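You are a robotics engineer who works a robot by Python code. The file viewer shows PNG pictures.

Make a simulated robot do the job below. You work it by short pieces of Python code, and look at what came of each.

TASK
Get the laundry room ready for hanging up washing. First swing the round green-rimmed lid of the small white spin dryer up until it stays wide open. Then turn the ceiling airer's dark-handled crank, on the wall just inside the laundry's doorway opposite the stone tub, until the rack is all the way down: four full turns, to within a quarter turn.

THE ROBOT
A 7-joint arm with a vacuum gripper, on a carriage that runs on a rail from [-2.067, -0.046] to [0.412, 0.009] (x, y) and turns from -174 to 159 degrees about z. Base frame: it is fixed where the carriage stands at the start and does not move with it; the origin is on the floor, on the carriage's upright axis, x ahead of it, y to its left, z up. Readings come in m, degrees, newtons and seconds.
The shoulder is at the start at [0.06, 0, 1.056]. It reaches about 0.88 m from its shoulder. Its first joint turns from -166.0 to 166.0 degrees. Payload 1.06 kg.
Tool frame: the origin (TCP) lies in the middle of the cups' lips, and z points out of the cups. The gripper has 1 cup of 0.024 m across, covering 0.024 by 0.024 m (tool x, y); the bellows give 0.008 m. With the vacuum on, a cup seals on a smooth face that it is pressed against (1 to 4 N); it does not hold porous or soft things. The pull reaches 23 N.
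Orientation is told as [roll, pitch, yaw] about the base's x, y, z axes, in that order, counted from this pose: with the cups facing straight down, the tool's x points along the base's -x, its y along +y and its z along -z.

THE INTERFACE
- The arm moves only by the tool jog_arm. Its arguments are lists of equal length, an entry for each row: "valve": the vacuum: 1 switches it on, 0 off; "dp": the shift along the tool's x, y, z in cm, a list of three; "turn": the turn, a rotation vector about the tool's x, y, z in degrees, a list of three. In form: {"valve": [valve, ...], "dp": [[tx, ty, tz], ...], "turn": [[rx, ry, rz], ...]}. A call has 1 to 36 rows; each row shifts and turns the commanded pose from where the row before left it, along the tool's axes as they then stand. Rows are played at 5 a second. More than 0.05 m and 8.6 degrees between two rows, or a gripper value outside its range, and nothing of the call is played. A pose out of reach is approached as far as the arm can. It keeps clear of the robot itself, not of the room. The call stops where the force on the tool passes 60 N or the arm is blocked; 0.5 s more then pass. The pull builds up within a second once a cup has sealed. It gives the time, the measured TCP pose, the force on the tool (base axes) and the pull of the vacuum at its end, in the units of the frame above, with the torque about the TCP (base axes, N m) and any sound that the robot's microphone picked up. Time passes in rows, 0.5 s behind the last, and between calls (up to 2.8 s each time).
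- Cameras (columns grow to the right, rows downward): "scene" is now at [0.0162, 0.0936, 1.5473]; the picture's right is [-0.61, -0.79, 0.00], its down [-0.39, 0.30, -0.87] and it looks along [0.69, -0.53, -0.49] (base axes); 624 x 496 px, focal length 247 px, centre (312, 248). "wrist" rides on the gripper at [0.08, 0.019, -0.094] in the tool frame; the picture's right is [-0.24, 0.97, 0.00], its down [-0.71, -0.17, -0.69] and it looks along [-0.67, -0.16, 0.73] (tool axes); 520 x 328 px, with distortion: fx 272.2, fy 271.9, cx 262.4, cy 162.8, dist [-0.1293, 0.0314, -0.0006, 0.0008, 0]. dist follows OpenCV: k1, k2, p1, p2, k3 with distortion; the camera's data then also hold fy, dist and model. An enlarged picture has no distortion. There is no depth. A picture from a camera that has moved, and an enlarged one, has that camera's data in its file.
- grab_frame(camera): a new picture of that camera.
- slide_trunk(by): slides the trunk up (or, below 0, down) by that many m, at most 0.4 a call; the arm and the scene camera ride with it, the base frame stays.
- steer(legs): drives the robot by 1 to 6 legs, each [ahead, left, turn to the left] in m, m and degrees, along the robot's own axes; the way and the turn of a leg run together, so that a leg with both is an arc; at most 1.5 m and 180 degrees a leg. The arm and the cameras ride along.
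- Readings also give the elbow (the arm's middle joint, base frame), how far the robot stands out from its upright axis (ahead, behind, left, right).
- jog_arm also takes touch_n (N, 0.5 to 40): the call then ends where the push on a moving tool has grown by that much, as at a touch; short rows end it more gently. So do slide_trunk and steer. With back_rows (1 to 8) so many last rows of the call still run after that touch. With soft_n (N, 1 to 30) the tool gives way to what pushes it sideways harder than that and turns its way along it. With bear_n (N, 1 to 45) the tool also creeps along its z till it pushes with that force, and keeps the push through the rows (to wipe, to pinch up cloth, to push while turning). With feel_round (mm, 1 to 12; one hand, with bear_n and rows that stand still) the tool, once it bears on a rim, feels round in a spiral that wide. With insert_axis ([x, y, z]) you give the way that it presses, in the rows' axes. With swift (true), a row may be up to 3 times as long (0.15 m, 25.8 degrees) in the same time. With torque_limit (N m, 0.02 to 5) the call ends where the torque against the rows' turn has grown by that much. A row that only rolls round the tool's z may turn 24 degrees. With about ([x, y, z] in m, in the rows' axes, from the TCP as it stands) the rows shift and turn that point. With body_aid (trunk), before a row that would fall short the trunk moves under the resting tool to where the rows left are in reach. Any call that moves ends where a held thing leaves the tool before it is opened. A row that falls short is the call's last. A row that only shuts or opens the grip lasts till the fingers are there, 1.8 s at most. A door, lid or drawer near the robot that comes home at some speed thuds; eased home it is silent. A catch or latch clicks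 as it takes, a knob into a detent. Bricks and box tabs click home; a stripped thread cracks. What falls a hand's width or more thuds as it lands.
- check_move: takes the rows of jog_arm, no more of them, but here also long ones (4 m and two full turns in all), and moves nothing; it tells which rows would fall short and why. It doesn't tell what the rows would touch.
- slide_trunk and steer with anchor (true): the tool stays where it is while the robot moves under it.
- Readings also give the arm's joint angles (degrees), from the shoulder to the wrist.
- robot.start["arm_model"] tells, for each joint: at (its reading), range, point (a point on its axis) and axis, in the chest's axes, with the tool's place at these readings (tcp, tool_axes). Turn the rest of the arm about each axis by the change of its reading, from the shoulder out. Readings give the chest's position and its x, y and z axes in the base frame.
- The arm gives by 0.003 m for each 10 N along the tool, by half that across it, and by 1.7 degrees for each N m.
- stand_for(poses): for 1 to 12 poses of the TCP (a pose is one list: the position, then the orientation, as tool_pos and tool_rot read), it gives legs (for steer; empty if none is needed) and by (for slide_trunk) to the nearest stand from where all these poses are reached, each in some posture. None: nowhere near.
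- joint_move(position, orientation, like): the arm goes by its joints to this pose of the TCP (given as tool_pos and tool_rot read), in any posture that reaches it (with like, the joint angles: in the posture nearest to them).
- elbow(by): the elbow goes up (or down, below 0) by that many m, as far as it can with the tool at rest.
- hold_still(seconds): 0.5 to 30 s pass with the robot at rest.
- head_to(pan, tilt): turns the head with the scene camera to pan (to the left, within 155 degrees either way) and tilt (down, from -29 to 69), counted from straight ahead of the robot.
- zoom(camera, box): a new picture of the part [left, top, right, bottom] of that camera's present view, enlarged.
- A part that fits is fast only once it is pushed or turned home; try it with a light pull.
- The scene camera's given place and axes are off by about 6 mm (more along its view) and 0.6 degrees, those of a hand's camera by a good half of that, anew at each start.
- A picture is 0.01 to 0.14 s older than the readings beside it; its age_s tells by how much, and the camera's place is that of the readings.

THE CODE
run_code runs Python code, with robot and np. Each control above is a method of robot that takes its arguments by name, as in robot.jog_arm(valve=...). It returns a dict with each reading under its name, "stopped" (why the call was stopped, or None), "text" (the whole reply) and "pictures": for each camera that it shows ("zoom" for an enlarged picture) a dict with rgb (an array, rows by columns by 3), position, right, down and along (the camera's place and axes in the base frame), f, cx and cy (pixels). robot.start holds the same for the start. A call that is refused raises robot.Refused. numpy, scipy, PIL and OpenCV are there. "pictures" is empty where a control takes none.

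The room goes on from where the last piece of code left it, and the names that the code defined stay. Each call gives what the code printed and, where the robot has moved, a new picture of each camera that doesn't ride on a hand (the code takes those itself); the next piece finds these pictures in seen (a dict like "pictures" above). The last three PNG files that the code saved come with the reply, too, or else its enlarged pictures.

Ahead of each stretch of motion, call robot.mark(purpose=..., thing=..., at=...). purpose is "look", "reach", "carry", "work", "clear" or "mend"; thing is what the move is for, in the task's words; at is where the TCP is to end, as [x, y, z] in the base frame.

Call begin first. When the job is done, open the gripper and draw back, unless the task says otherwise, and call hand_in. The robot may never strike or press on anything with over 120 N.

Request:
begin()

```text
The code runs in /workdir/runs/start0.
time: 0.0
tool_pos: [0.3014, -0.0965, 1.3676]
tool_rot: [-0.1, 0.0, 0.0]
ft_force: [0.1, 0.0, -0.1]
wrist_torque: [-0.01, 0.01, 0.03]
pull: 0.0
joint angles: [12.0, -13.6, -6.7, 78.8, -1.8, 114.7, -19.3]
elbow: [0.0169, 0.0052, 1.3879]
trunk travel left (down, up): [-0.463, 0.127]
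robot x, y, heading: [-0.0032, -0.0026, 0.0]
stands out: [0.625, 2.28, 0.224, 0.219]
chest position: [0.0008, 0.0001, 1.056]
chest axes: [[1.0, 0.0, 0.0], [0.0, 1.0, 0.0], [0.0, 0.0, 1.0]]
head pan, tilt: [-37.4, 29.1]
at 0 s; pictures: scene
```

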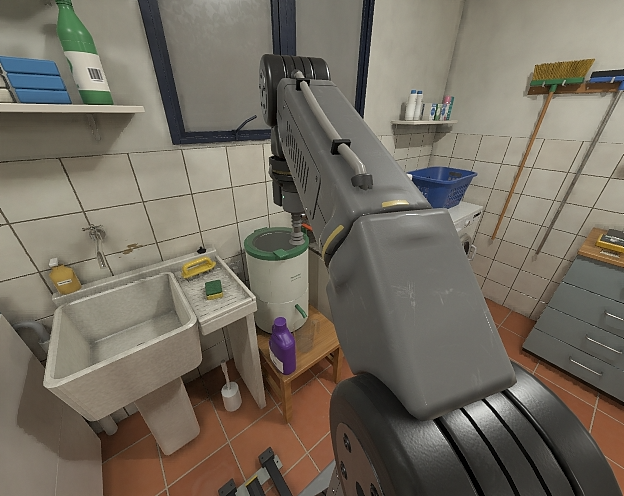

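```python
import pprint
for k,v in robot.start.items():
    if k!='pictures': print(k, v)
for k,v in robot.start['pictures'].items():
    print(k,{a:b for a,b in v.items() if a!='rgb'})
print([m for m in dir(robot) if not m.startswith('_')])
z=robot.zoom(camera='scene',box=[220,200,340,300])
```

```text
stopped None
text time: 0.0
tool_pos: [0.3014, -0.0965, 1.3676]
tool_rot: [-0.1, 0.0, 0.0]
ft_force: [0.1, 0.0, -0.1]
wrist_torque: [-0.01, 0.01, 0.03]
pull: 0.0
joint angles: [12.0, -13.6, -6.7, 78.8, -1.8, 114.7, -19.3]
elbow: [0.0169, 0.0052, 1.3879]
trunk travel left (down, up): [-0.463, 0.127]
robot x, y, heading: [-0.0032, -0.0026, 0.0]
stands out: [0.625, 2.28, 0.224, 0.219]
chest position: [0.0008, 0.0001, 1.056]
chest axes: [[1.0, 0.0, 0.0], [0.0, 1.0, 0.0], [0.0, 0.0, 1.0]]
head pan, tilt: [-37.4, 29.1]
time 0.0
tool_pos [0.3014, -0.0965, 1.3676]
tool_rot [-0.1, 0.0, 0.0]
ft_force [0.1, 0.0, -0.1]
wrist_torque [-0.01, 0.01, 0.03]
pull 0.0
joint angles [12.0, -13.6, -6.7, 78.8, -1.8, 114.7, -19.3]
elbow [0.0169, 0.0052, 1.3879]
trunk travel left (down, up) [-0.463, 0.127]
robot x, y, heading [-0.0032, -0.0026, 0.0]
stands out [0.625, 2.28, 0.224, 0.219]
chest position [0.0008, 0.0001, 1.056]
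chest axes [[1.0, 0.0, 0.0], [0.0, 1.0, 0.0], [0.0, 0.0, 1.0]]
head pan, tilt [-37.4, 29.1]
arm_model {'at': [12.01, -13.59, -6.71, 78.76, -1.83, 114.66, -19.29], 'range': [[-164.0, 164.0], [-84.0, 118.0], [-147.0, 147.0], [2.0, 147.0], [-164.0, 164.0], [-115.0, 115.0], [-172.0, 172.0]], 'point': [[0.06, 0.0, -0.1637], [0.06, 0.0, 0.0], [0.0372, 0.0049, 0.0966], [0.0179, 0.0045, 0.3307], [0.0983, -0.0247, 0.4108], [0.301, -0.0956, 0.5097], [0.3011, -0.0957, 0.4397]], 'axis': [[0.0, 0.0, -1.0], [0.2082, 0.9781, 0.0], [-0.2298, 0.0489, 0.972], [0.3178, 0.9478, 0.0274], [0.8575, -0.2996, 0.4183], [0.3305, 0.9438, -0.0016], [0.0007, -0.0019, -1.0]], 'slides': [False, False, False, False, False, False, False], 'tcp': [0.3011, -0.0959, 0.3117], 'tool_axes': [[-1.0, 0.0002, -0.0007], [0.0002, 1.0, -0.0019], [0.0007, -0.0019, -1.0]]}
scene {'position': array([0.0162, 0.0936, 1.5473]), 'right': array([-0.6071, -0.7946,  0.    ]), 'down': array([-0.3865,  0.2953, -0.8738]), 'along': array([ 0.6943, -0.5305, -0.4864]), 'f': 247.3, 'cx': 312.0, 'cy': 248.0, 'age_s': 0.025}
wrist {'position': array([ 0.221 , -0.0762,  1.4616]), 'right': array([ 0.2358,  0.9718, -0.0021]), 'down': array([ 0.7068, -0.1701,  0.6866]), 'along': array([ 0.6669, -0.1634, -0.727 ]), 'f': 272.2, 'cx': 262.4, 'cy': 162.8, 'fy': 271.9, 'dist': array([-0.1293,  0.0314, -0.0006,  0.0008,  0.    ]), 'model': 'radial', 'age_s': 0.018}
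['Refused', 'start']
at 0 s; pictures: 002_zoom.png
```

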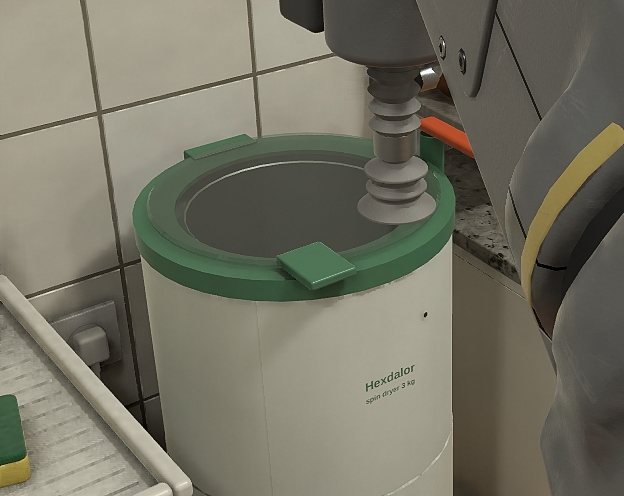

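```python
from PIL import Image
def save(p,name,scale=1):
    im=Image.fromarray(np.asarray(p['rgb']).astype(np.uint8))
    if scale!=1: im=im.resize((int(im.width*scale),int(im.height*scale)),Image.LANCZOS)
    im.save(name)
def meta(p): return {a:b for a,b in p.items() if a!='rgb'}
Z0=z['pictures']['zoom']; print(meta(Z0))
S0=robot.start['pictures']['scene']
w=robot.grab_frame(camera='wrist'); W0=w['pictures']['wrist']
save(W0,'w0.png',2); save(S0,'s0.png',2)
```

```text
{'position': array([0.0162, 0.0936, 1.5473]), 'right': array([-0.6071, -0.7946,  0.    ]), 'down': array([-0.3865,  0.2953, -0.8738]), 'along': array([ 0.6943, -0.5305, -0.4864]), 'f': 1226.4, 'cx': 470.7, 'cy': 238.1, 'age_s': 0.025}
at 0 s; pictures: w0.png, s0.png
```

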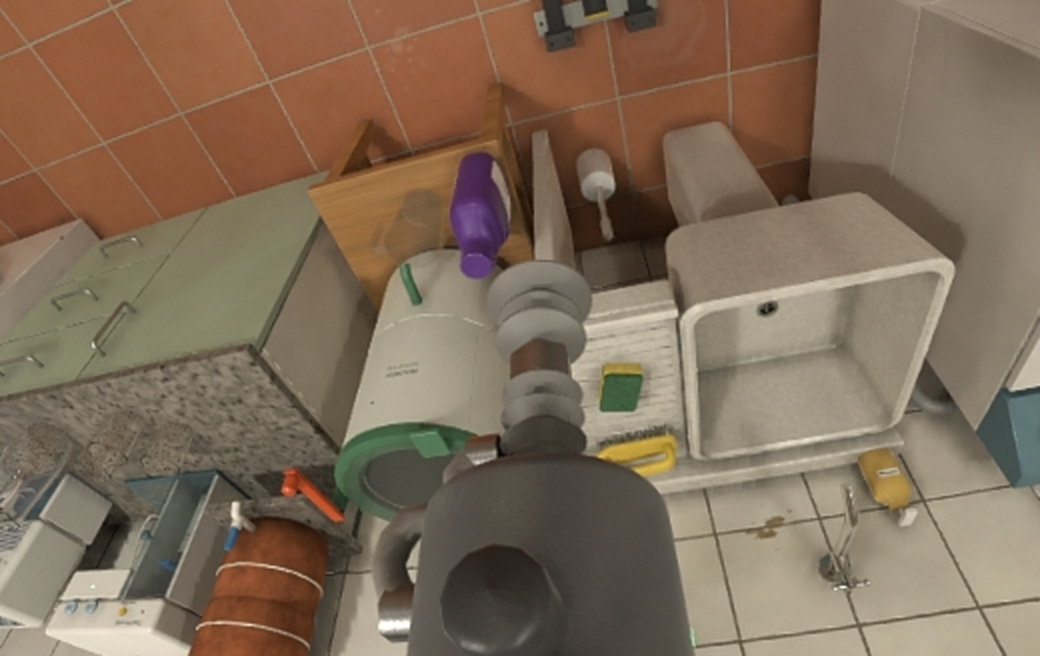

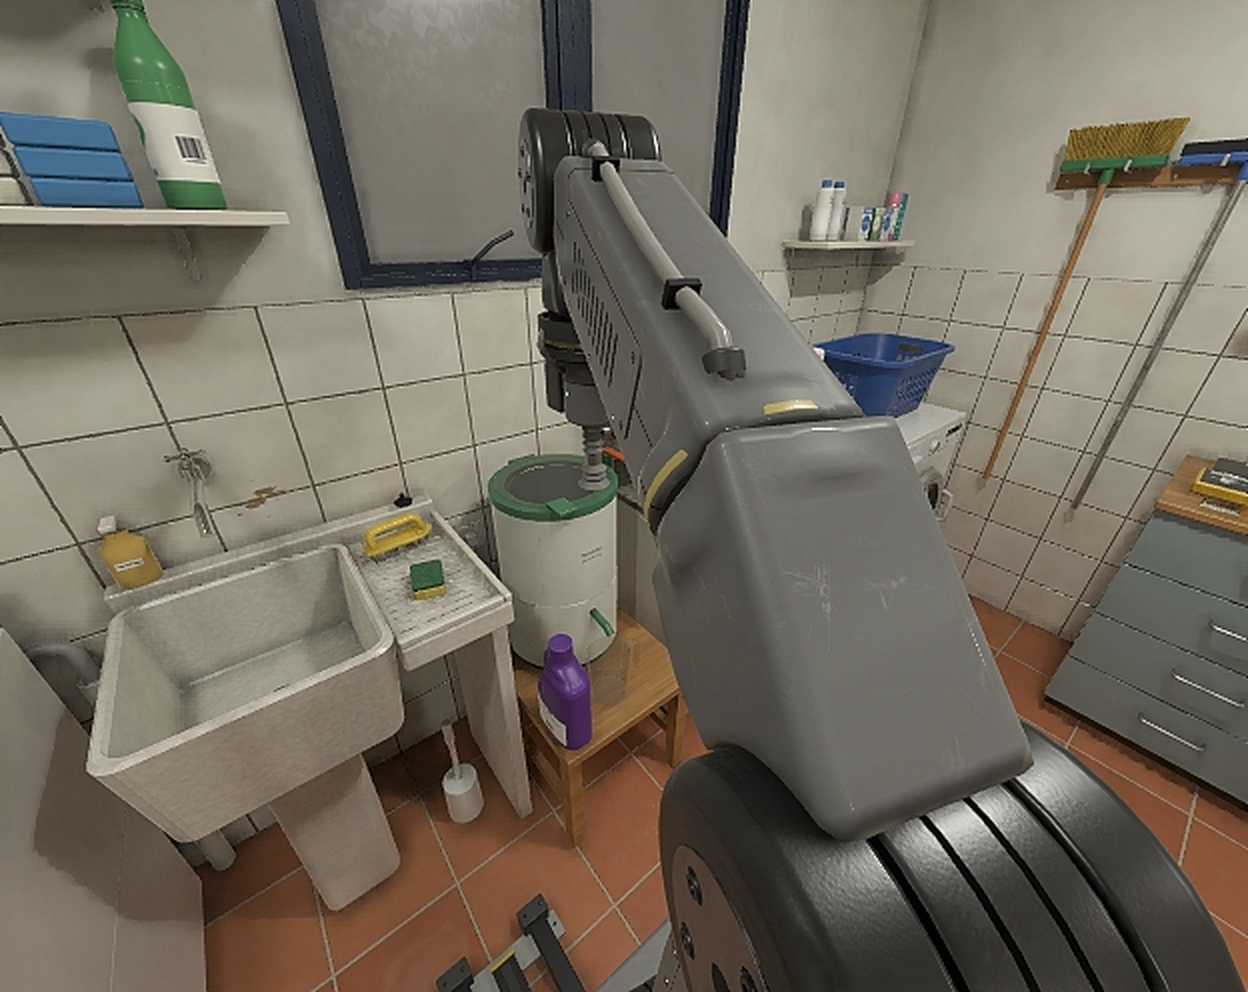

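```python
WZ0=robot.zoom(camera='wrist',box=[130,190,260,272])['pictures']['zoom']; print(meta(WZ0), WZ0['rgb'].shape)
Z1=robot.zoom(camera='scene',box=[235,205,325,277])['pictures']['zoom']; print(meta(Z1))
save(WZ0,'a.png',2); save(Z1,'b.png',2)
```

```text
{'position': array([ 0.221 , -0.0762,  1.4616]), 'right': array([ 0.2358,  0.9718, -0.0021]), 'down': array([ 0.7068, -0.1701,  0.6866]), 'along': array([ 0.6669, -0.1634, -0.727 ]), 'f': 1010.1, 'cx': 524.0, 'cy': -101.2, 'age_s': 0.018} (327, 520, 3)
{'position': array([0.0162, 0.0936, 1.5473]), 'right': array([-0.6071, -0.7946,  0.    ]), 'down': array([-0.3865,  0.2953, -0.8738]), 'along': array([ 0.6943, -0.5305, -0.4864]), 'f': 1703.3, 'cx': 532.4, 'cy': 296.2, 'age_s': 0.025}
at 0 s; pictures: a.png, b.png
```

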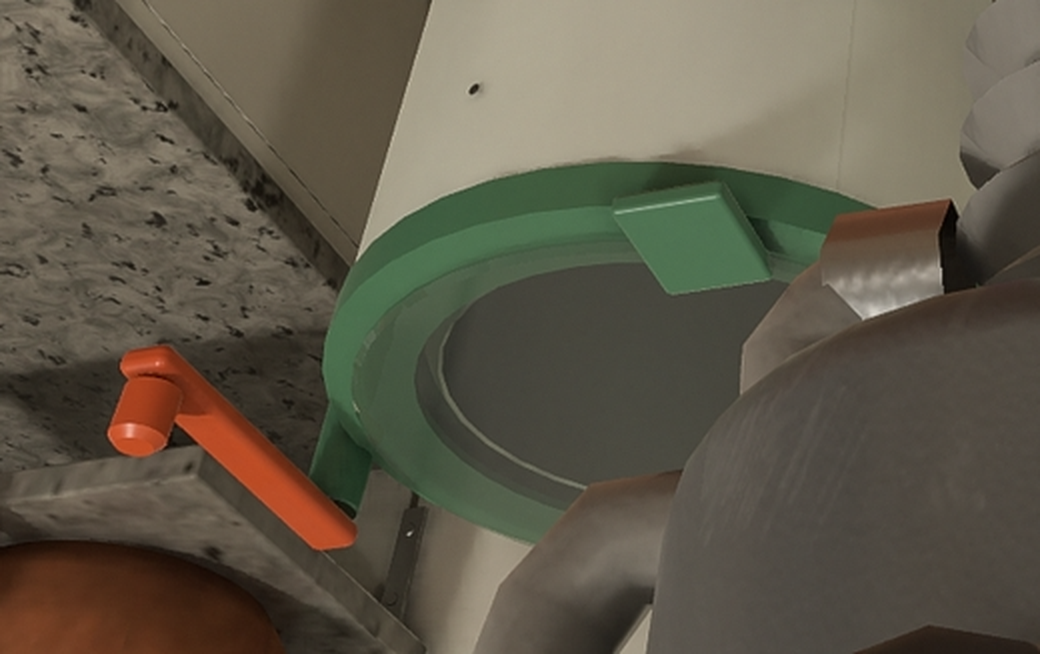

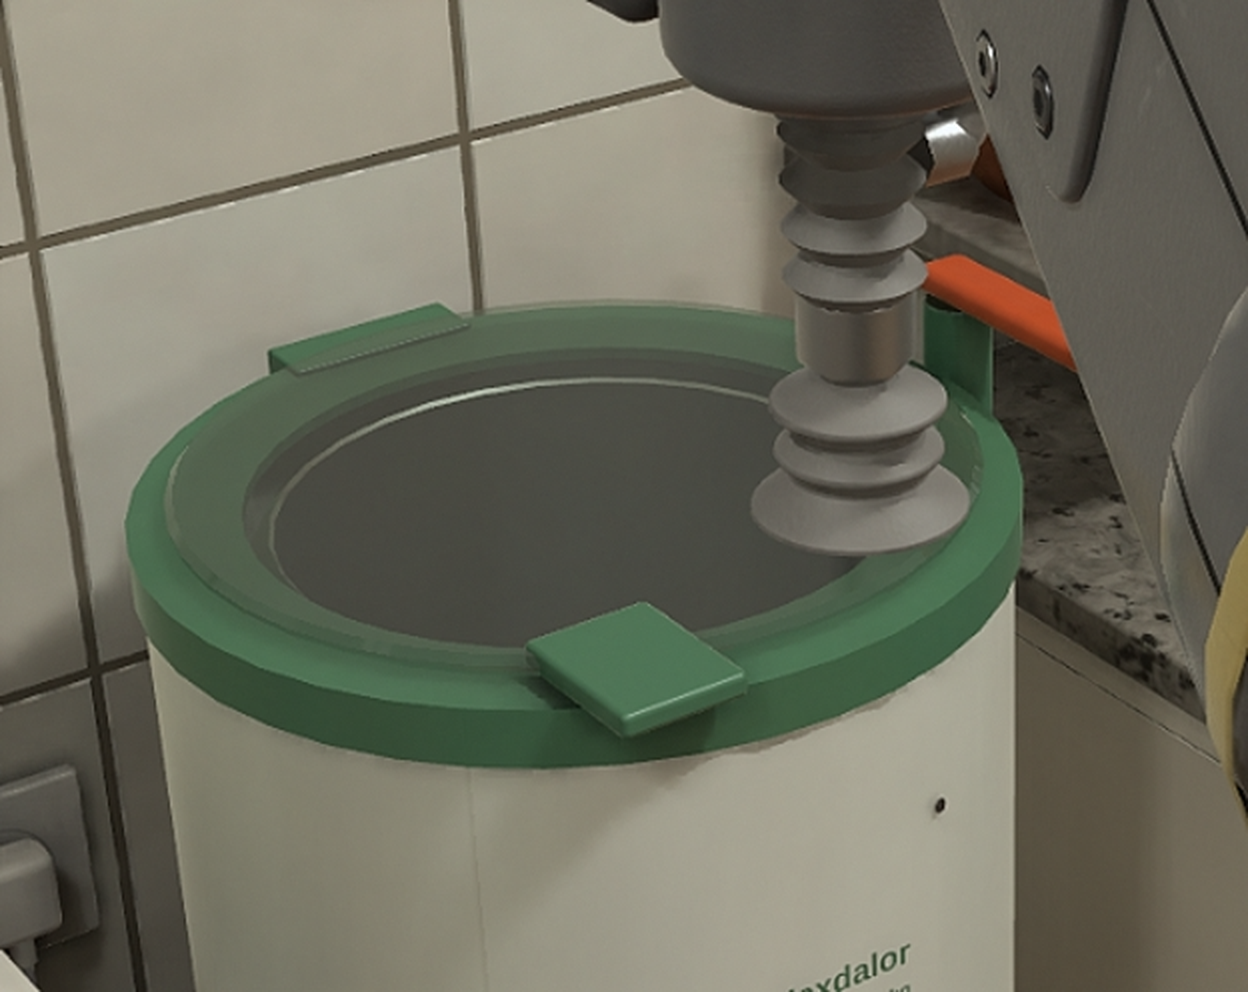

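```python
import cv2
from scipy.spatial.transform import Rotation as Rot
np.set_printoptions(precision=4,suppress=True)
def ray(p,u,v):
    if 'dist' in p and p.get('dist') is not None:
        K=np.array([[p['f'],0,p['cx']],[0,p.get('fy',p['f']),p['cy']],[0,0,1.]])
        x,y=cv2.undistortPoints(np.array([[[u,v]]],float),K,np.array(p['dist'],float))[0,0]
    else:
        x=(u-p['cx'])/p['f']; y=(v-p['cy'])/p['f']
    d=np.array(p['along'])+x*np.array(p['right'])+y*np.array(p['down'])
    return np.array(p['position'],float), d/np.linalg.norm(d)
def tri(*rays):
    A=np.zeros((3,3));b=np.zeros(3)
    for o,d in rays:
        M=np.eye(3)-np.outer(d,d);A+=M;b+=M@o
    X=np.linalg.solve(A,b)
    return X,[round(float(np.linalg.norm(np.cross(X-o,d))),4) for o,d in rays]
def proj(p,X):
    d=np.array(X)-p['position']; zc=d@p['along']; x=d@p['right']/zc; y=d@p['down']/zc
    if 'dist' in p and p.get('dist') is not None:
        k1,k2,p1,p2,k3=p['dist']; r2=x*x+y*y; s=1+k1*r2+k2*r2*r2
        x,y=x*s+2*p1*x*y+p2*(r2+2*x*x), y*s+p1*(r2+2*y*y)+2*p2*x*y
    return np.array([p['cx']+p['f']*x,p['cy']+p.get('fy',p['f'])*y])
def onplane(p,u,v,P0,n):
    o,d=ray(p,u,v); n=np.array(n,float); return o+d*((np.array(P0)-o)@n)/(d@n)
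def onz(p,u,v,z): return onplane(p,u,v,[0,0,z],[0,0,1])
for nm,a,b in [('BL',(527,643),(773,279)),('BR',(643,602),(671,294)),('FR',(746,676),(613,210)),('FL',(626,720),(722,193)),('dot',(940,805),(474,89))]:
    print(nm,tri(ray(Z1,a[0]/2,a[1]/2),ray(WZ0,b[0]/2,b[1]/2)))
```

```text
BL (array([ 0.9236, -0.3701,  0.9693]), [0.0003, 0.0003])
BR (array([ 0.9318, -0.4207,  0.9643]), [0.0005, 0.0005])
FR (array([ 0.8647, -0.4205,  0.9657]), [0.0006, 0.0006])
FL (array([ 0.8538, -0.3676,  0.9733]), [0.0003, 0.0003])
dot (array([ 0.8954, -0.5209,  0.8597]), [0.0011, 0.0011])
at 0 s; pictures: none, as the robot has not moved
```

```python
robot.mark(purpose='look',thing="airer's crank",at=robot.start['tool_pos'])
r=robot.head_to(pan=-135,tilt=8); print(r['text'])
S1=r['pictures']['scene']; print(meta(S1)); save(S1,'s1.png',2)
```

```text
time: 2.1
tool_pos: [0.3014, -0.0965, 1.3676]
tool_rot: [-0.1, 0.0, 0.0]
ft_force: [0.6, 0.4, -0.5]
wrist_torque: [-0.01, -0.03, -0.01]
pull: 0.1
joint angles: [12.0, -13.6, -6.7, 78.8, -1.8, 114.7, -19.3]
elbow: [0.0169, 0.0052, 1.3879]
trunk travel left (down, up): [-0.463, 0.127]
robot x, y, heading: [-0.0032, -0.0026, 0.0]
stands out: [0.625, 2.28, 0.227, 0.219]
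chest position: [0.0008, 0.0001, 1.056]
chest axes: [[1.0, 0.0, 0.0], [0.0, 1.0, 0.0], [0.0, 0.0, 1.0]]
head pan, tilt: [-134.9, 8.1]
Traceback (most recent call last):
  File "code5", line 4, in <module>
    S1=r['pictures']['scene']; print(meta(S1)); save(S1,'s1.png',2)
       ~~~~~~~~~~~~~^^^^^^^^^
KeyError: 'scene'
at 2 s; pictures: scene
```

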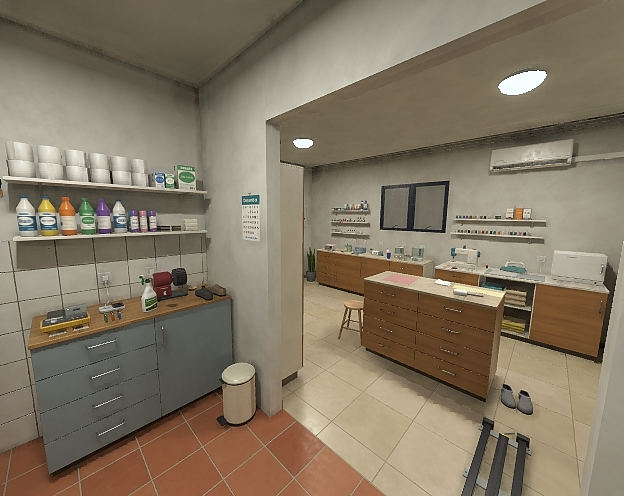

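```python
S1=seen['scene']; print(meta(S1))
r=robot.head_to(pan=120,tilt=8)
S2=robot.grab_frame(camera='scene')['pictures']['scene']; print(meta(S2)); save(S2,'s2.png',2)
```

```text
{'position': array([-0.1295,  0.0821,  1.5834]), 'right': array([-0.7085,  0.7057,  0.    ]), 'down': array([ 0.0991,  0.0995, -0.9901]), 'along': array([-0.6987, -0.7015, -0.1404]), 'f': 247.3, 'cx': 312.0, 'cy': 248.0, 'age_s': 0.032}
{'position': array([-0.1093,  0.237 ,  1.5834]), 'right': array([0.8658, 0.5004, 0.    ]), 'down': array([ 0.0703, -0.1216, -0.9901]), 'along': array([-0.4954,  0.8572, -0.1404]), 'f': 247.3, 'cx': 312.0, 'cy': 248.0, 'age_s': 0.035}
at 6 s; pictures: scene, s2.png
```

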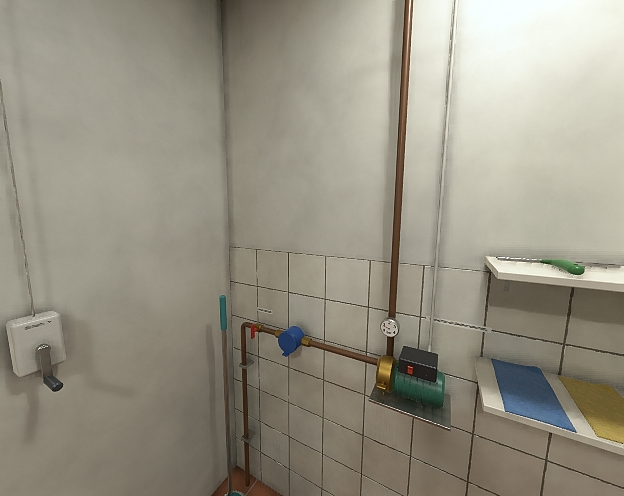

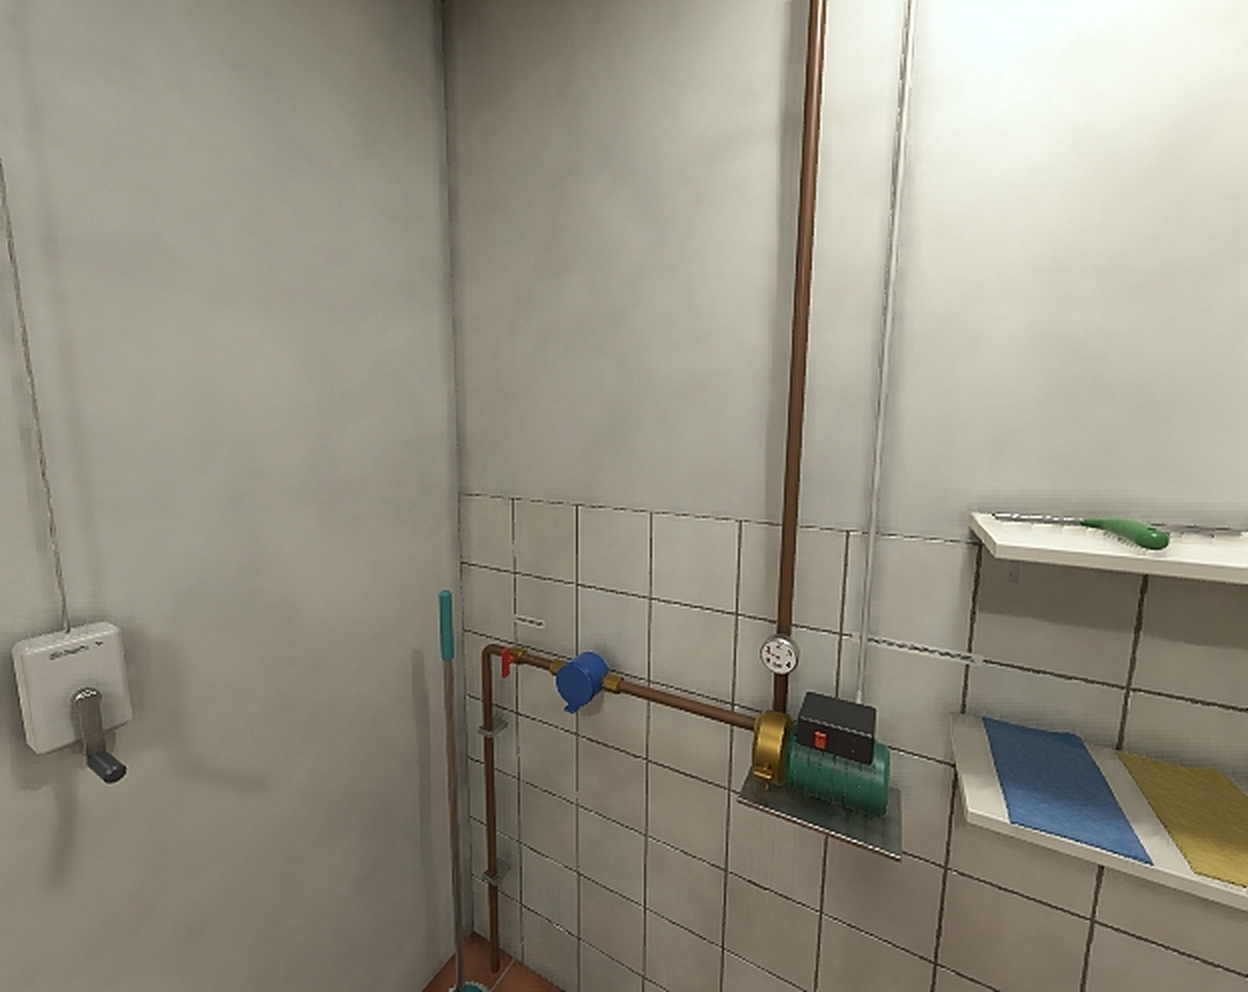

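```python
C0=robot.zoom(camera='scene',box=[0,305,116,397])['pictures']['zoom']; print(meta(C0)); save(C0,'c0.png',2)
C0b=robot.zoom(camera='scene',box=[10,310,66,354])['pictures']['zoom']; print(meta(C0b)); save(C0b,'c0b.png',2)
```

```text
{'position': array([-0.1093,  0.237 ,  1.5834]), 'right': array([0.8658, 0.5004, 0.    ]), 'down': array([ 0.0703, -0.1216, -0.9901]), 'along': array([-0.4954,  0.8572, -0.1404]), 'f': 1330.1, 'cx': 1678.3, 'cy': -306.1, 'age_s': 0.035}
{'position': array([-0.1093,  0.237 ,  1.5834]), 'right': array([0.8658, 0.5004, 0.    ]), 'down': array([ 0.0703, -0.1216, -0.9901]), 'along': array([-0.4954,  0.8572, -0.1404]), 'f': 2755.2, 'cx': 3365.1, 'cy': -688.0, 'age_s': 0.035}
at 6 s; pictures: c0.png, c0b.png
```

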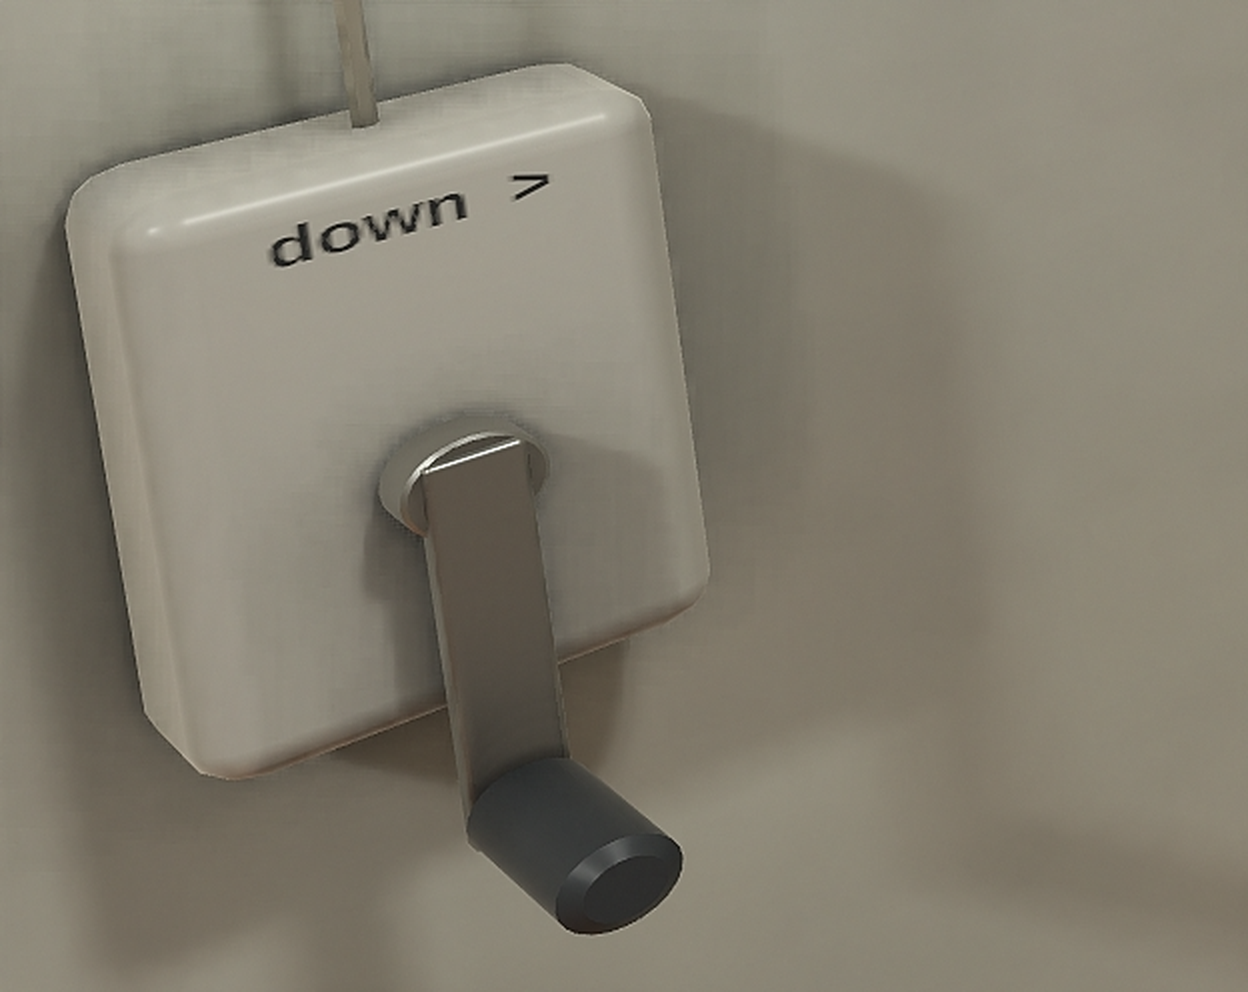

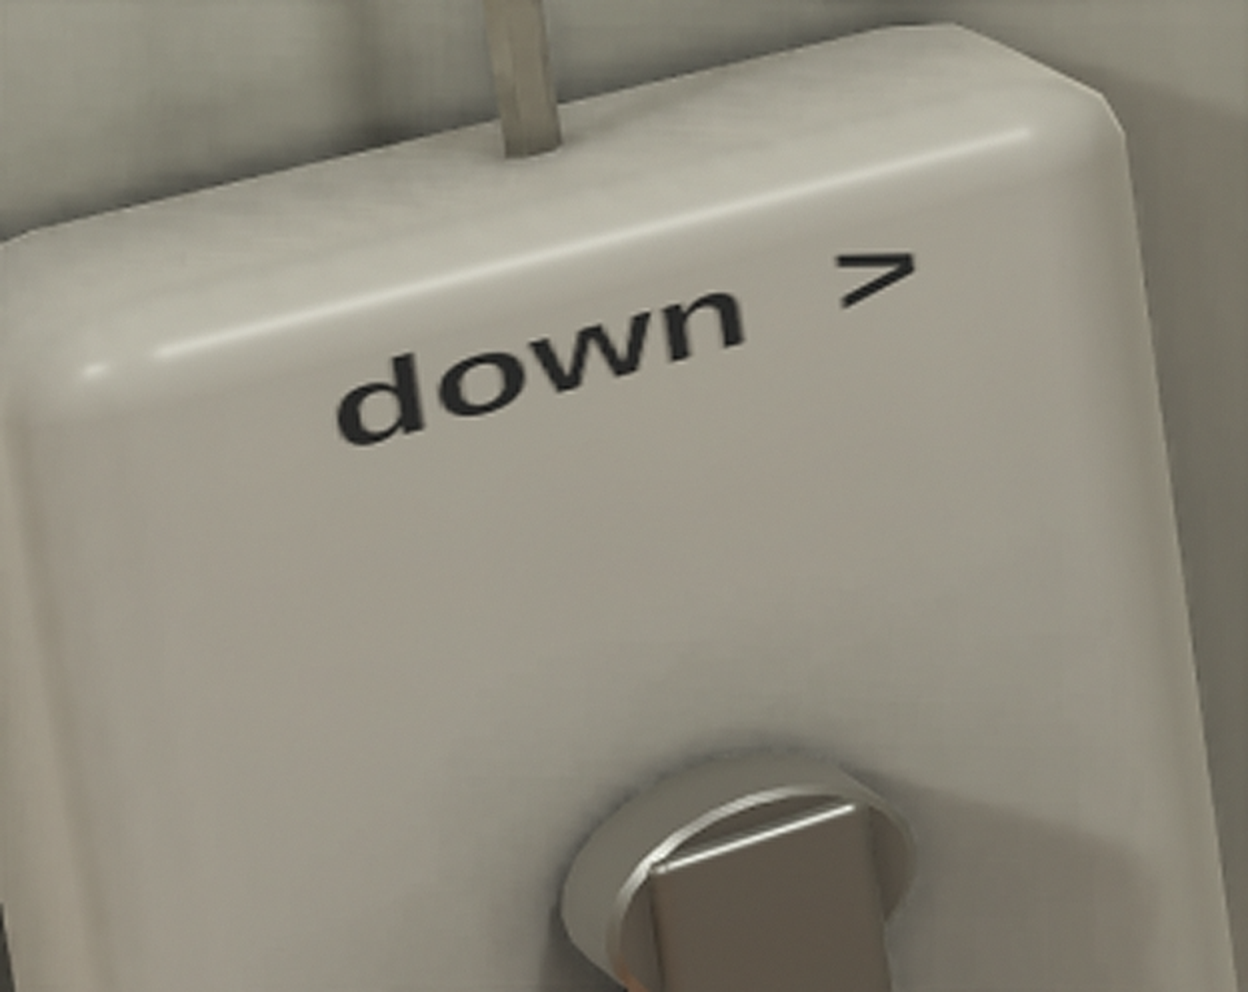

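```python
def fitcirc(P):
    P=np.array(P)[:,:2];A=np.c_[2*P,np.ones(len(P))];s=np.linalg.lstsq(A,(P**2).sum(1),rcond=None)[0]
    r=np.sqrt(s[2]+s[0]**2+s[1]**2);return s[:2],r,np.linalg.norm(P-s[:2],axis=1)-r
for nm,a in [('BL',(527,643)),('BR',(643,602)),('FR',(746,676)),('FL',(626,720))]:
    print(nm,onz(Z1,a[0]/2,a[1]/2,0.968))
for nm,a in [('hBL',(269,351)),('hBR',(438,303)),('hFR',(470,325)),('hFL',(300,374))]:
    print(nm,onz(Z1,a[0]/2,a[1]/2,0.964))
lid=[(166,505),(182,455),(200,570),(300,625),(450,652),(740,622),(985,465),(600,300),(750,311)]
print(fitcirc([onz(Z1,u/2,v/2,0.962) for u,v in lid]))
rim=[(126,525),(150,460),(200,405),(160,600),(300,683),(470,710),(850,636),(1022,490)]
print(fitcirc([onz(Z1,u/2,v/2,0.956) for u,v in rim]))
for nm,a,b in [('purple cap',(561,641),(477,266)),('sponge',(427,573),(620,392)),('tap',(186,461),(843,578)),('stain',(263,494),(768,527)),('tubFL',(90,770),(950,262)),('tubFR',(392,648),(683,310)),('ycap',(107,524),(906,517)),('stool corner',(571,765),(500,122))]:
    print(nm,tri(ray(S0,a[0]/2,a[1]/2),ray(W0,b[0]/2,b[1]/2)))
print('door jamb R',onz(S1,270,417,0),onz(S1,283,409,0))
print('corner L',onz(S2,236,466,0))
# wall direction by tile-top line
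a=onz(S0,0,323/2,1.4);b=onz(S0,540/2,287/2,1.4);c=onz(S0,870/2,266/2,1.4);print(a,b,c)
o,d=ray(C0,628/2,888/2);print(o,d)
```

```text
BL [ 0.9261 -0.3712  0.968 ]
BR [ 0.9267 -0.4175  0.968 ]
FR [ 0.8622 -0.4185  0.968 ]
FL [ 0.8621 -0.3718  0.968 ]
hBL [ 1.2028 -0.4091  0.964 ]
hBR [ 1.2033 -0.4858  0.964 ]
hFR [ 1.1758 -0.4857  0.964 ]
hFL [ 1.1755 -0.4093  0.964 ]
(array([ 1.047 , -0.4599]), np.float64(0.1495173492964553), array([ 0.0019,  0.0007,  0.0014,  0.0003, -0.0018, -0.0049,  0.0063,
       -0.0019, -0.0024]))
(array([ 1.0433, -0.4579]), np.float64(0.16763613514711434), array([-0.0013, -0.0013,  0.0019, -0.0019,  0.0021,  0.003 , -0.0045,
        0.0018]))
purple cap (array([ 0.7448, -0.2871,  0.7241]), [0.0013, 0.0013])
sponge (array([ 0.9421, -0.0864,  0.884 ]), [0.0047, 0.0047])
tap (array([1.2563, 0.2439, 1.1246]), [0.0044, 0.0044])
stain (array([1.2623, 0.1459, 1.0113]), [0.0071, 0.0071])
tubFL (array([0.8058, 0.4338, 0.8607]), [0.0097, 0.0097])
tubFR (array([0.817 , 0.0302, 0.8419]), [0.0022, 0.0022])
ycap (array([1.2564, 0.3945, 1.0335]), [0.0049, 0.0049])
stool corner (array([ 0.5793, -0.2042,  0.5547]), [0.0053, 0.0053])
door jamb R [-1.1192 -1.3779 -0.    ] [-1.2411 -1.3692 -0.    ]
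corner L [-1.2025  1.1688  0.    ]
[1.3163 0.394  1.4   ] [ 1.224  -0.5606  1.4   ] [ 1.0687 -1.8622  1.4   ]
[-0.1093  0.237   1.5834] [-0.8729  0.1789 -0.4539]
at 6 s; pictures: none, as the robot has not moved
```

```python
AM=robot.start['arm_model']
q0=np.array(AM['at']);PT=np.array(AM['point']);AX=np.array(AM['axis']);RG=np.array(AM['range'])
AX=AX/np.linalg.norm(AX,axis=1)[:,None]
R0=np.diag([-1.,1,-1])
def rpy2R(r): return Rot.from_euler('xyz',r,degrees=True).as_matrix()@R0
def R2rpy(R): return Rot.from_matrix(R@R0.T).as_euler('xyz',degrees=True)
def fk(q,cp=np.zeros(3),cR=np.eye(3)):
    R=np.eye(3);t=np.zeros(3);pts=[]
    for i in range(7):
        pts.append(cp+cR@(R@PT[i]+t))
        Ri=Rot.from_rotvec(AX[i]*np.radians(q[i]-q0[i])).as_matrix()
        t=t+R@(PT[i]-Ri@PT[i]);R=R@Ri
    return cp+cR@(R@np.array(AM['tcp'])+t), cR@R@np.array(AM['tool_axes']).T, np.array(pts)
from scipy.optimize import least_squares
def ik(p,R,qi,cp,cR,w=0.0003):
    def f(q):
        a,b,_=fk(q,cp,cR)
        return np.r_[(a-p)*10,Rot.from_matrix(b@R.T).as_rotvec()*2,(q-qi)*w]
    s=least_squares(f,np.clip(qi,RG[:,0]+.1,RG[:,1]-.1),bounds=(RG[:,0],RG[:,1]))
    return s.x,np.linalg.norm(s.fun[:3])/10,np.degrees(np.linalg.norm(s.fun[3:6])/2)
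def Rz(a): return Rot.from_euler('z',a,degrees=True).as_matrix()
def aim(yaw,elev,roll=0): # tool z at azimuth yaw, elevation elev (-90 = down)
    return Rz(yaw)@Rot.from_euler('y',-(elev+90),degrees=True).as_matrix()@R0@Rz(roll)
H=np.array([1.19,0,0.958])
cp=np.array([0.41,0.009,1.056]);cR=Rz(-25);q=q0.copy()
poses=[]
for ang,rad,el in [(0,0.315,15),(20,0.30,15),(45,0.29,15),(70,0.28,10),(90,0.28,5),(100,0.28,0)]:
    p=H+np.array([-rad*np.cos(np.radians(ang)),-0.39,rad*np.sin(np.radians(ang))-0.01])
    R=aim(-25,el); q,e1,e2=ik(p,R,q,cp,cR); print(ang,p,q.round(0),round(e1,4),round(e2,1),fk(q,cp,cR)[2][[3,5]].round(2).tolist())
    poses.append(list(p)+list(R2rpy(R)))
print(robot.stand_for(poses=[[float(x) for x in p] for p in poses])['text'])
```

```text
0 [ 0.875 -0.39   0.948] [ 48.  55.  23. 119. -37. -87. -11.] 0.0 0.0 [[0.56, -0.29, 1.22], [0.7, -0.31, 0.9]]
20 [ 0.9081 -0.39    1.0506] [ 48.  40.  29. 120. -29. -76.  -6.] 0.0 0.0 [[0.55, -0.24, 1.29], [0.73, -0.31, 1.0]]
45 [ 0.9849 -0.39    1.1531] [ 43.  33.  34. 109. -20. -59.  -4.] 0.0 0.0 [[0.56, -0.2, 1.32], [0.81, -0.31, 1.1]]
70 [ 1.0942 -0.39    1.2111] [ 30.  38.  33.  85. -11. -37. -10.] 0.0 0.0 [[0.61, -0.19, 1.3], [0.92, -0.31, 1.18]]
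90 [ 1.19  -0.39   1.228] [ 14.  50.  24.  54.   0. -17. -18.] 0.0 0.0 [[0.69, -0.18, 1.24], [1.01, -0.31, 1.21]]
100 [ 1.2386 -0.39    1.2237] [ 2. 67.  4. 17. -0.  6. -4.] 0.0002 0.0 [[0.75, -0.16, 1.15], [1.06, -0.31, 1.22]]
solution.py:74: UserWarning: Gimbal lock detected. Setting third angle to zero since it is not possible to uniquely determine all angles.
legs: None
by: None
at 6 s; pictures: scene
```

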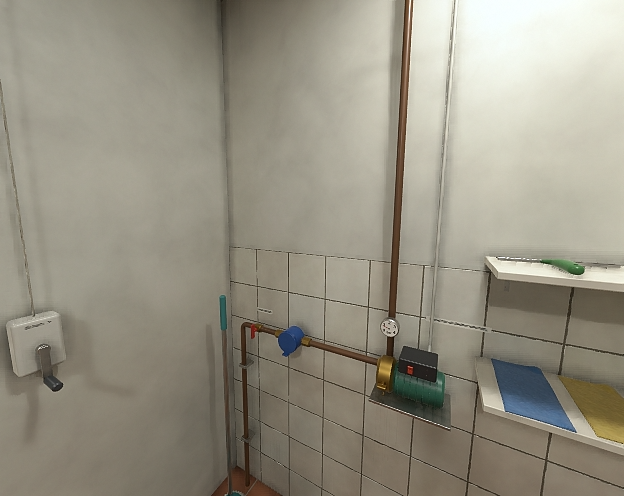

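```python
import warnings; warnings.filterwarnings('ignore')
for n in (3,4,5):
    print(n,robot.stand_for(poses=[[float(x) for x in p] for p in poses[:n]])['text'])
```

```text
3 legs: [[0.3166, 0.0071, 0.0]]
by: 0.0
4 legs: [[0.3915, 0.0087, 0.0]]
by: 0.1
5 legs: [[0.3915, 0.0087, 0.0]]
by: 0.1
at 6 s; pictures: scene
```

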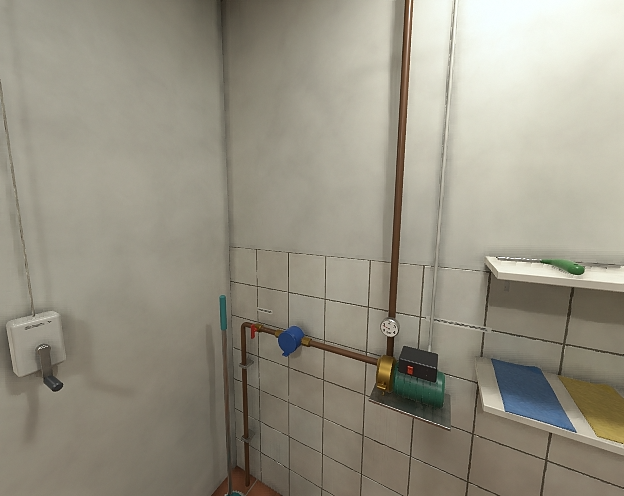

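```python
robot.mark(purpose='reach',thing="spin dryer's lid",at=[0.64,-0.21,1.37])
r=robot.head_to(pan=-18,tilt=35)
r=robot.steer(legs=[[0.403,0.098,-25]]); print(r['text'])
S3=robot.grab_frame(camera='scene')['pictures']['scene']; print(meta(S3))
c=proj(S3,[1.03,-0.45,0.96]);print(c)
Z3=robot.zoom(camera='scene',box=[int(c[0]-80),int(c[1]-64),int(c[0]+80),int(c[1]+63)])['pictures']['zoom']; save(Z3,'z3.png',2)
W3=robot.grab_frame(camera='wrist')['pictures']['wrist']; save(W3,'w3.png',2)
```

```text
time: 11.6
tool_pos: [0.6411, -0.2056, 1.3675]
tool_rot: [-0.1, 0.0, -24.9]
ft_force: [0.0, -0.8, 0.8]
wrist_torque: [-0.05, -0.02, 0.01]
pull: 0.1
joint angles: [12.0, -13.6, -6.7, 78.8, -1.8, 114.7, -19.3]
elbow: [0.4279, 0.0059, 1.3862]
trunk travel left (down, up): [-0.463, 0.127]
robot x, y, heading: [0.4071, 0.009, -24.9]
stands out: [0.351, 2.466, 0.218, 1.292]
chest position: [0.4094, 0.0085, 1.0562]
chest axes: [[0.9074, -0.4203, 0.0002], [0.4203, 0.9074, -0.0001], [-0.0001, 0.0002, 1.0]]
head pan, tilt: [-18.0, 34.9]
{'position': array([0.4864, 0.1086, 1.5377]), 'right': array([-0.68  , -0.7332,  0.0001]), 'down': array([-0.4195,  0.389 , -0.8202]), 'along': array([ 0.6013, -0.5578, -0.5721]), 'f': 247.3, 'cx': 312.0, 'cy': 248.0, 'age_s': 0.014}
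[322.1731 255.2723]
at 12 s; pictures: scene, z3.png, w3.png
```

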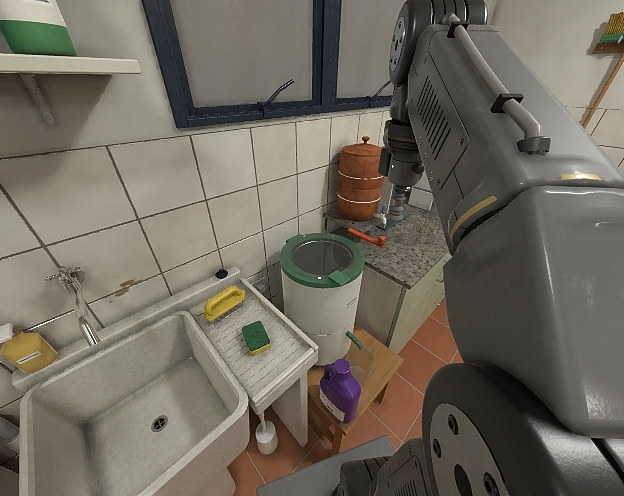

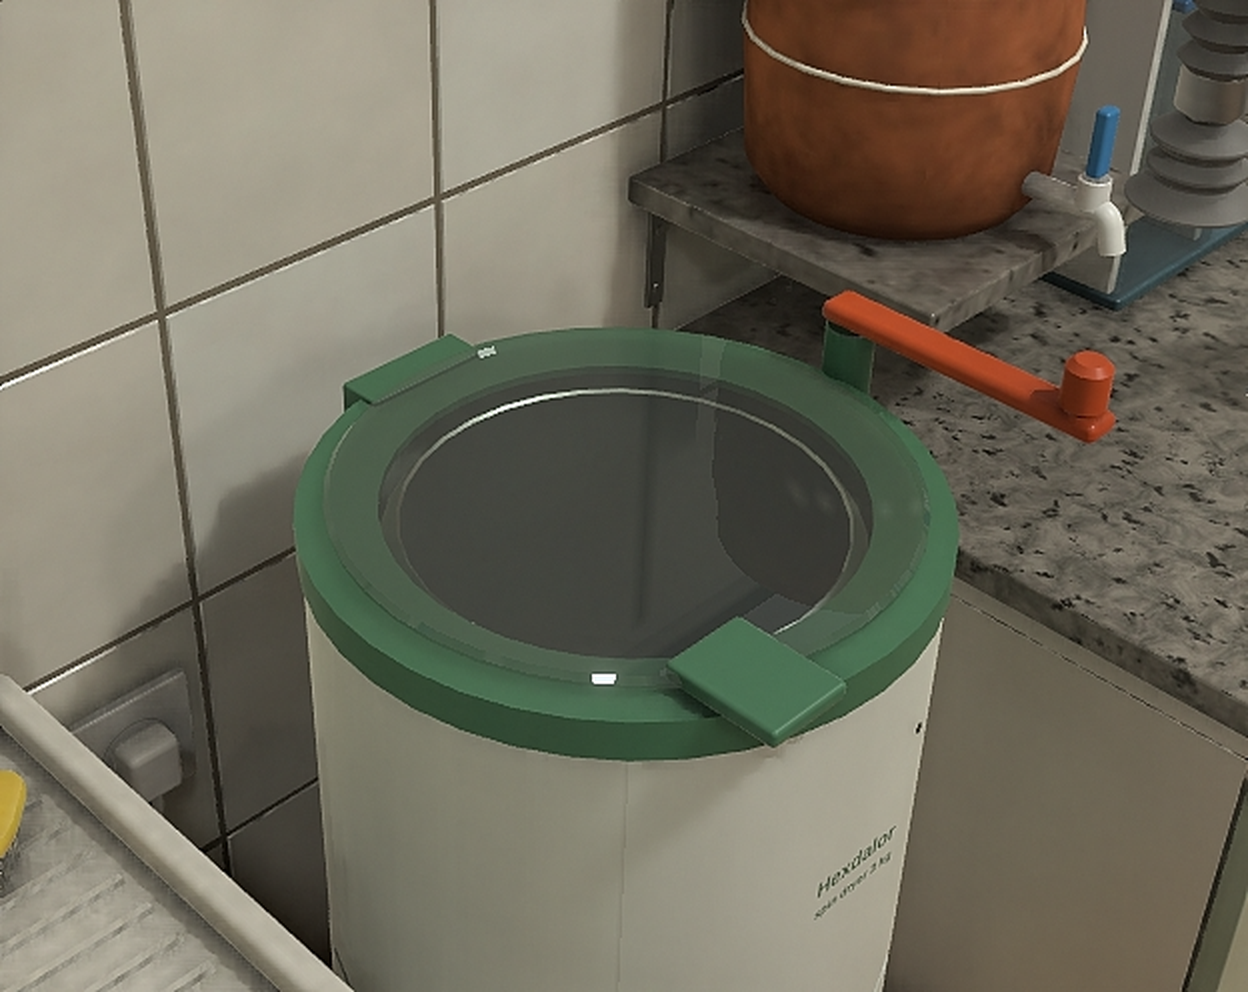

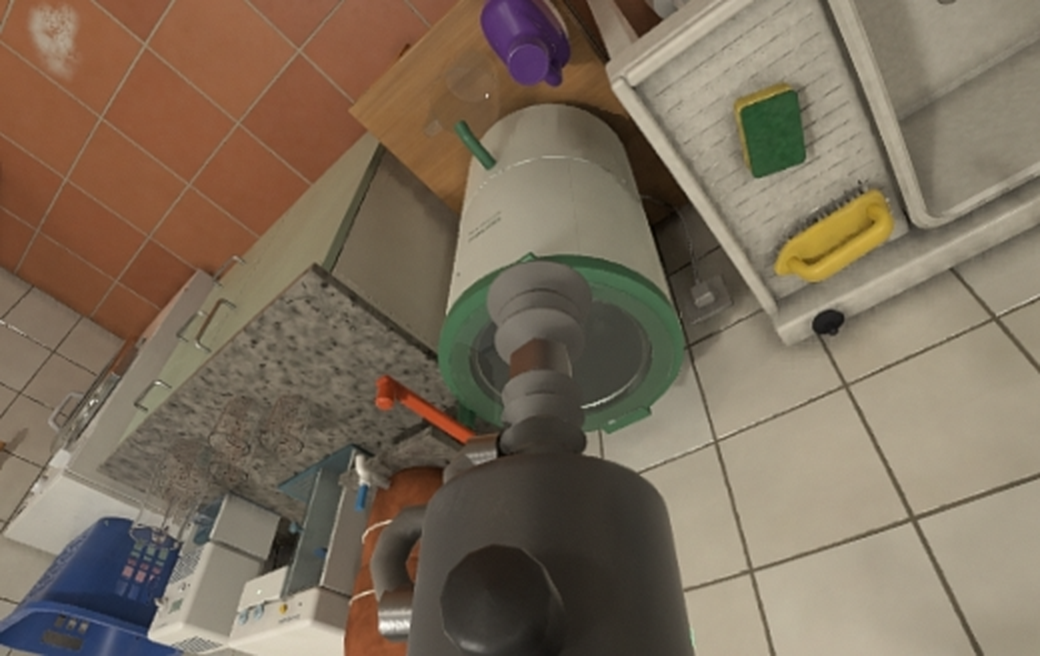

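```python
last=r
c=proj(S3,[0.89,-0.395,0.965])
Z4=robot.zoom(camera='scene',box=[int(c[0]-30),int(c[1]-24),int(c[0]+30),int(c[1]+24)])['pictures']['zoom']; save(Z4,'z4.png',2)
WZ3=robot.zoom(camera='wrist',box=[190,110,370,224])['pictures']['zoom']; save(WZ3,'wz3.png',2)
for nm,a,b,c in [('BL',(527,643),(773,279),(667,662)),('BR',(643,602),(671,294),(739,616)),('FR',(746,676),(613,210),(846,686)),('FL',(626,720),(722,193),(776,734)),('dot',(940,805),(474,89),(918,728))]:
    print(nm,tri(ray(Z1,a[0]/2,a[1]/2),ray(WZ0,b[0]/2,b[1]/2),ray(Z3,c[0]/2,c[1]/2)),tri(ray(Z1,a[0]/2,a[1]/2),ray(Z3,c[0]/2,c[1]/2)))
for nm,a,c in [('hBL',(269,351),(344,384)),('hBR',(438,303),(450,334)),('hFR',(470,325),(476,349)),('hFL',(300,374),(371,403))]:
    print(nm,tri(ray(Z1,a[0]/2,a[1]/2),ray(Z3,c[0]/2,c[1]/2)))
print('tile',tri(ray(Z1,463/2,138/2),ray(Z3,437/2,199/2)),tri(ray(Z1,32/2,245/2),ray(Z3,161/2,314/2)))
print('cap',tri(ray(S0,561/2,641/2),ray(S3,342,365),ray(W3,528/2,65/2)))
print('board corner',tri(ray(S0,510/2,597/2),ray(S3,317,348),ray(W3,612/2,75/2)))
print('window handle',tri(ray(S0,512/2,233/2),ray(S3,293,81)),'frame corner',tri(ray(S0,346/2,288/2),ray(S3,176,128)))
```

```text
BL (array([ 0.924 , -0.3704,  0.9692]), [0.0003, 0.0004, 0.0003]) (array([ 0.9237, -0.3701,  0.9697]), [0.0002, 0.0002])
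BR (array([ 0.923 , -0.4163,  0.9702]), [0.0008, 0.0005, 0.0003]) (array([ 0.9221, -0.4152,  0.9713]), [0.0004, 0.0004])
FR (array([ 0.8609, -0.4182,  0.9683]), [0.0006, 0.0007, 0.0005]) (array([ 0.86  , -0.417 ,  0.9693]), [0.0002, 0.0002])
FL (array([ 0.8603, -0.371 ,  0.969 ]), [0.0002, 0.0008, 0.0007]) (array([ 0.8604, -0.3711,  0.9694]), [0.0003, 0.0003])
dot (array([ 0.8801, -0.5103,  0.8719]), [0.0011, 0.0017, 0.001]) (array([ 0.8786, -0.5078,  0.8735]), [0.0001, 0.0001])
hBL (array([ 1.2123, -0.4134,  0.9596]), [0.0004, 0.0004])
hBR (array([ 1.2131, -0.4906,  0.9593]), [0.0001, 0.0001])
hFR (array([ 1.1984, -0.4972,  0.9529]), [0.0003, 0.0003])
hFL (array([ 1.1933, -0.417 ,  0.9551]), [0.0, 0.0])
tile (array([ 1.292 , -0.5489,  0.9945]), [0.0003, 0.0003]) (array([ 1.288 , -0.3497,  0.997 ]), [0.0003, 0.0003])
cap (array([ 0.7636, -0.2953,  0.7033]), [0.0008, 0.0021, 0.0021])
board corner (array([ 0.7916, -0.2007,  0.8652]), [0.0004, 0.0054, 0.005])
window handle (array([ 1.2373, -0.5039,  1.5224]), [0.0007, 0.0007]) frame corner (array([ 1.3002, -0.1289,  1.4187]), [0.0013, 0.0013])
at 12 s; pictures: z4.png, wz3.png
```

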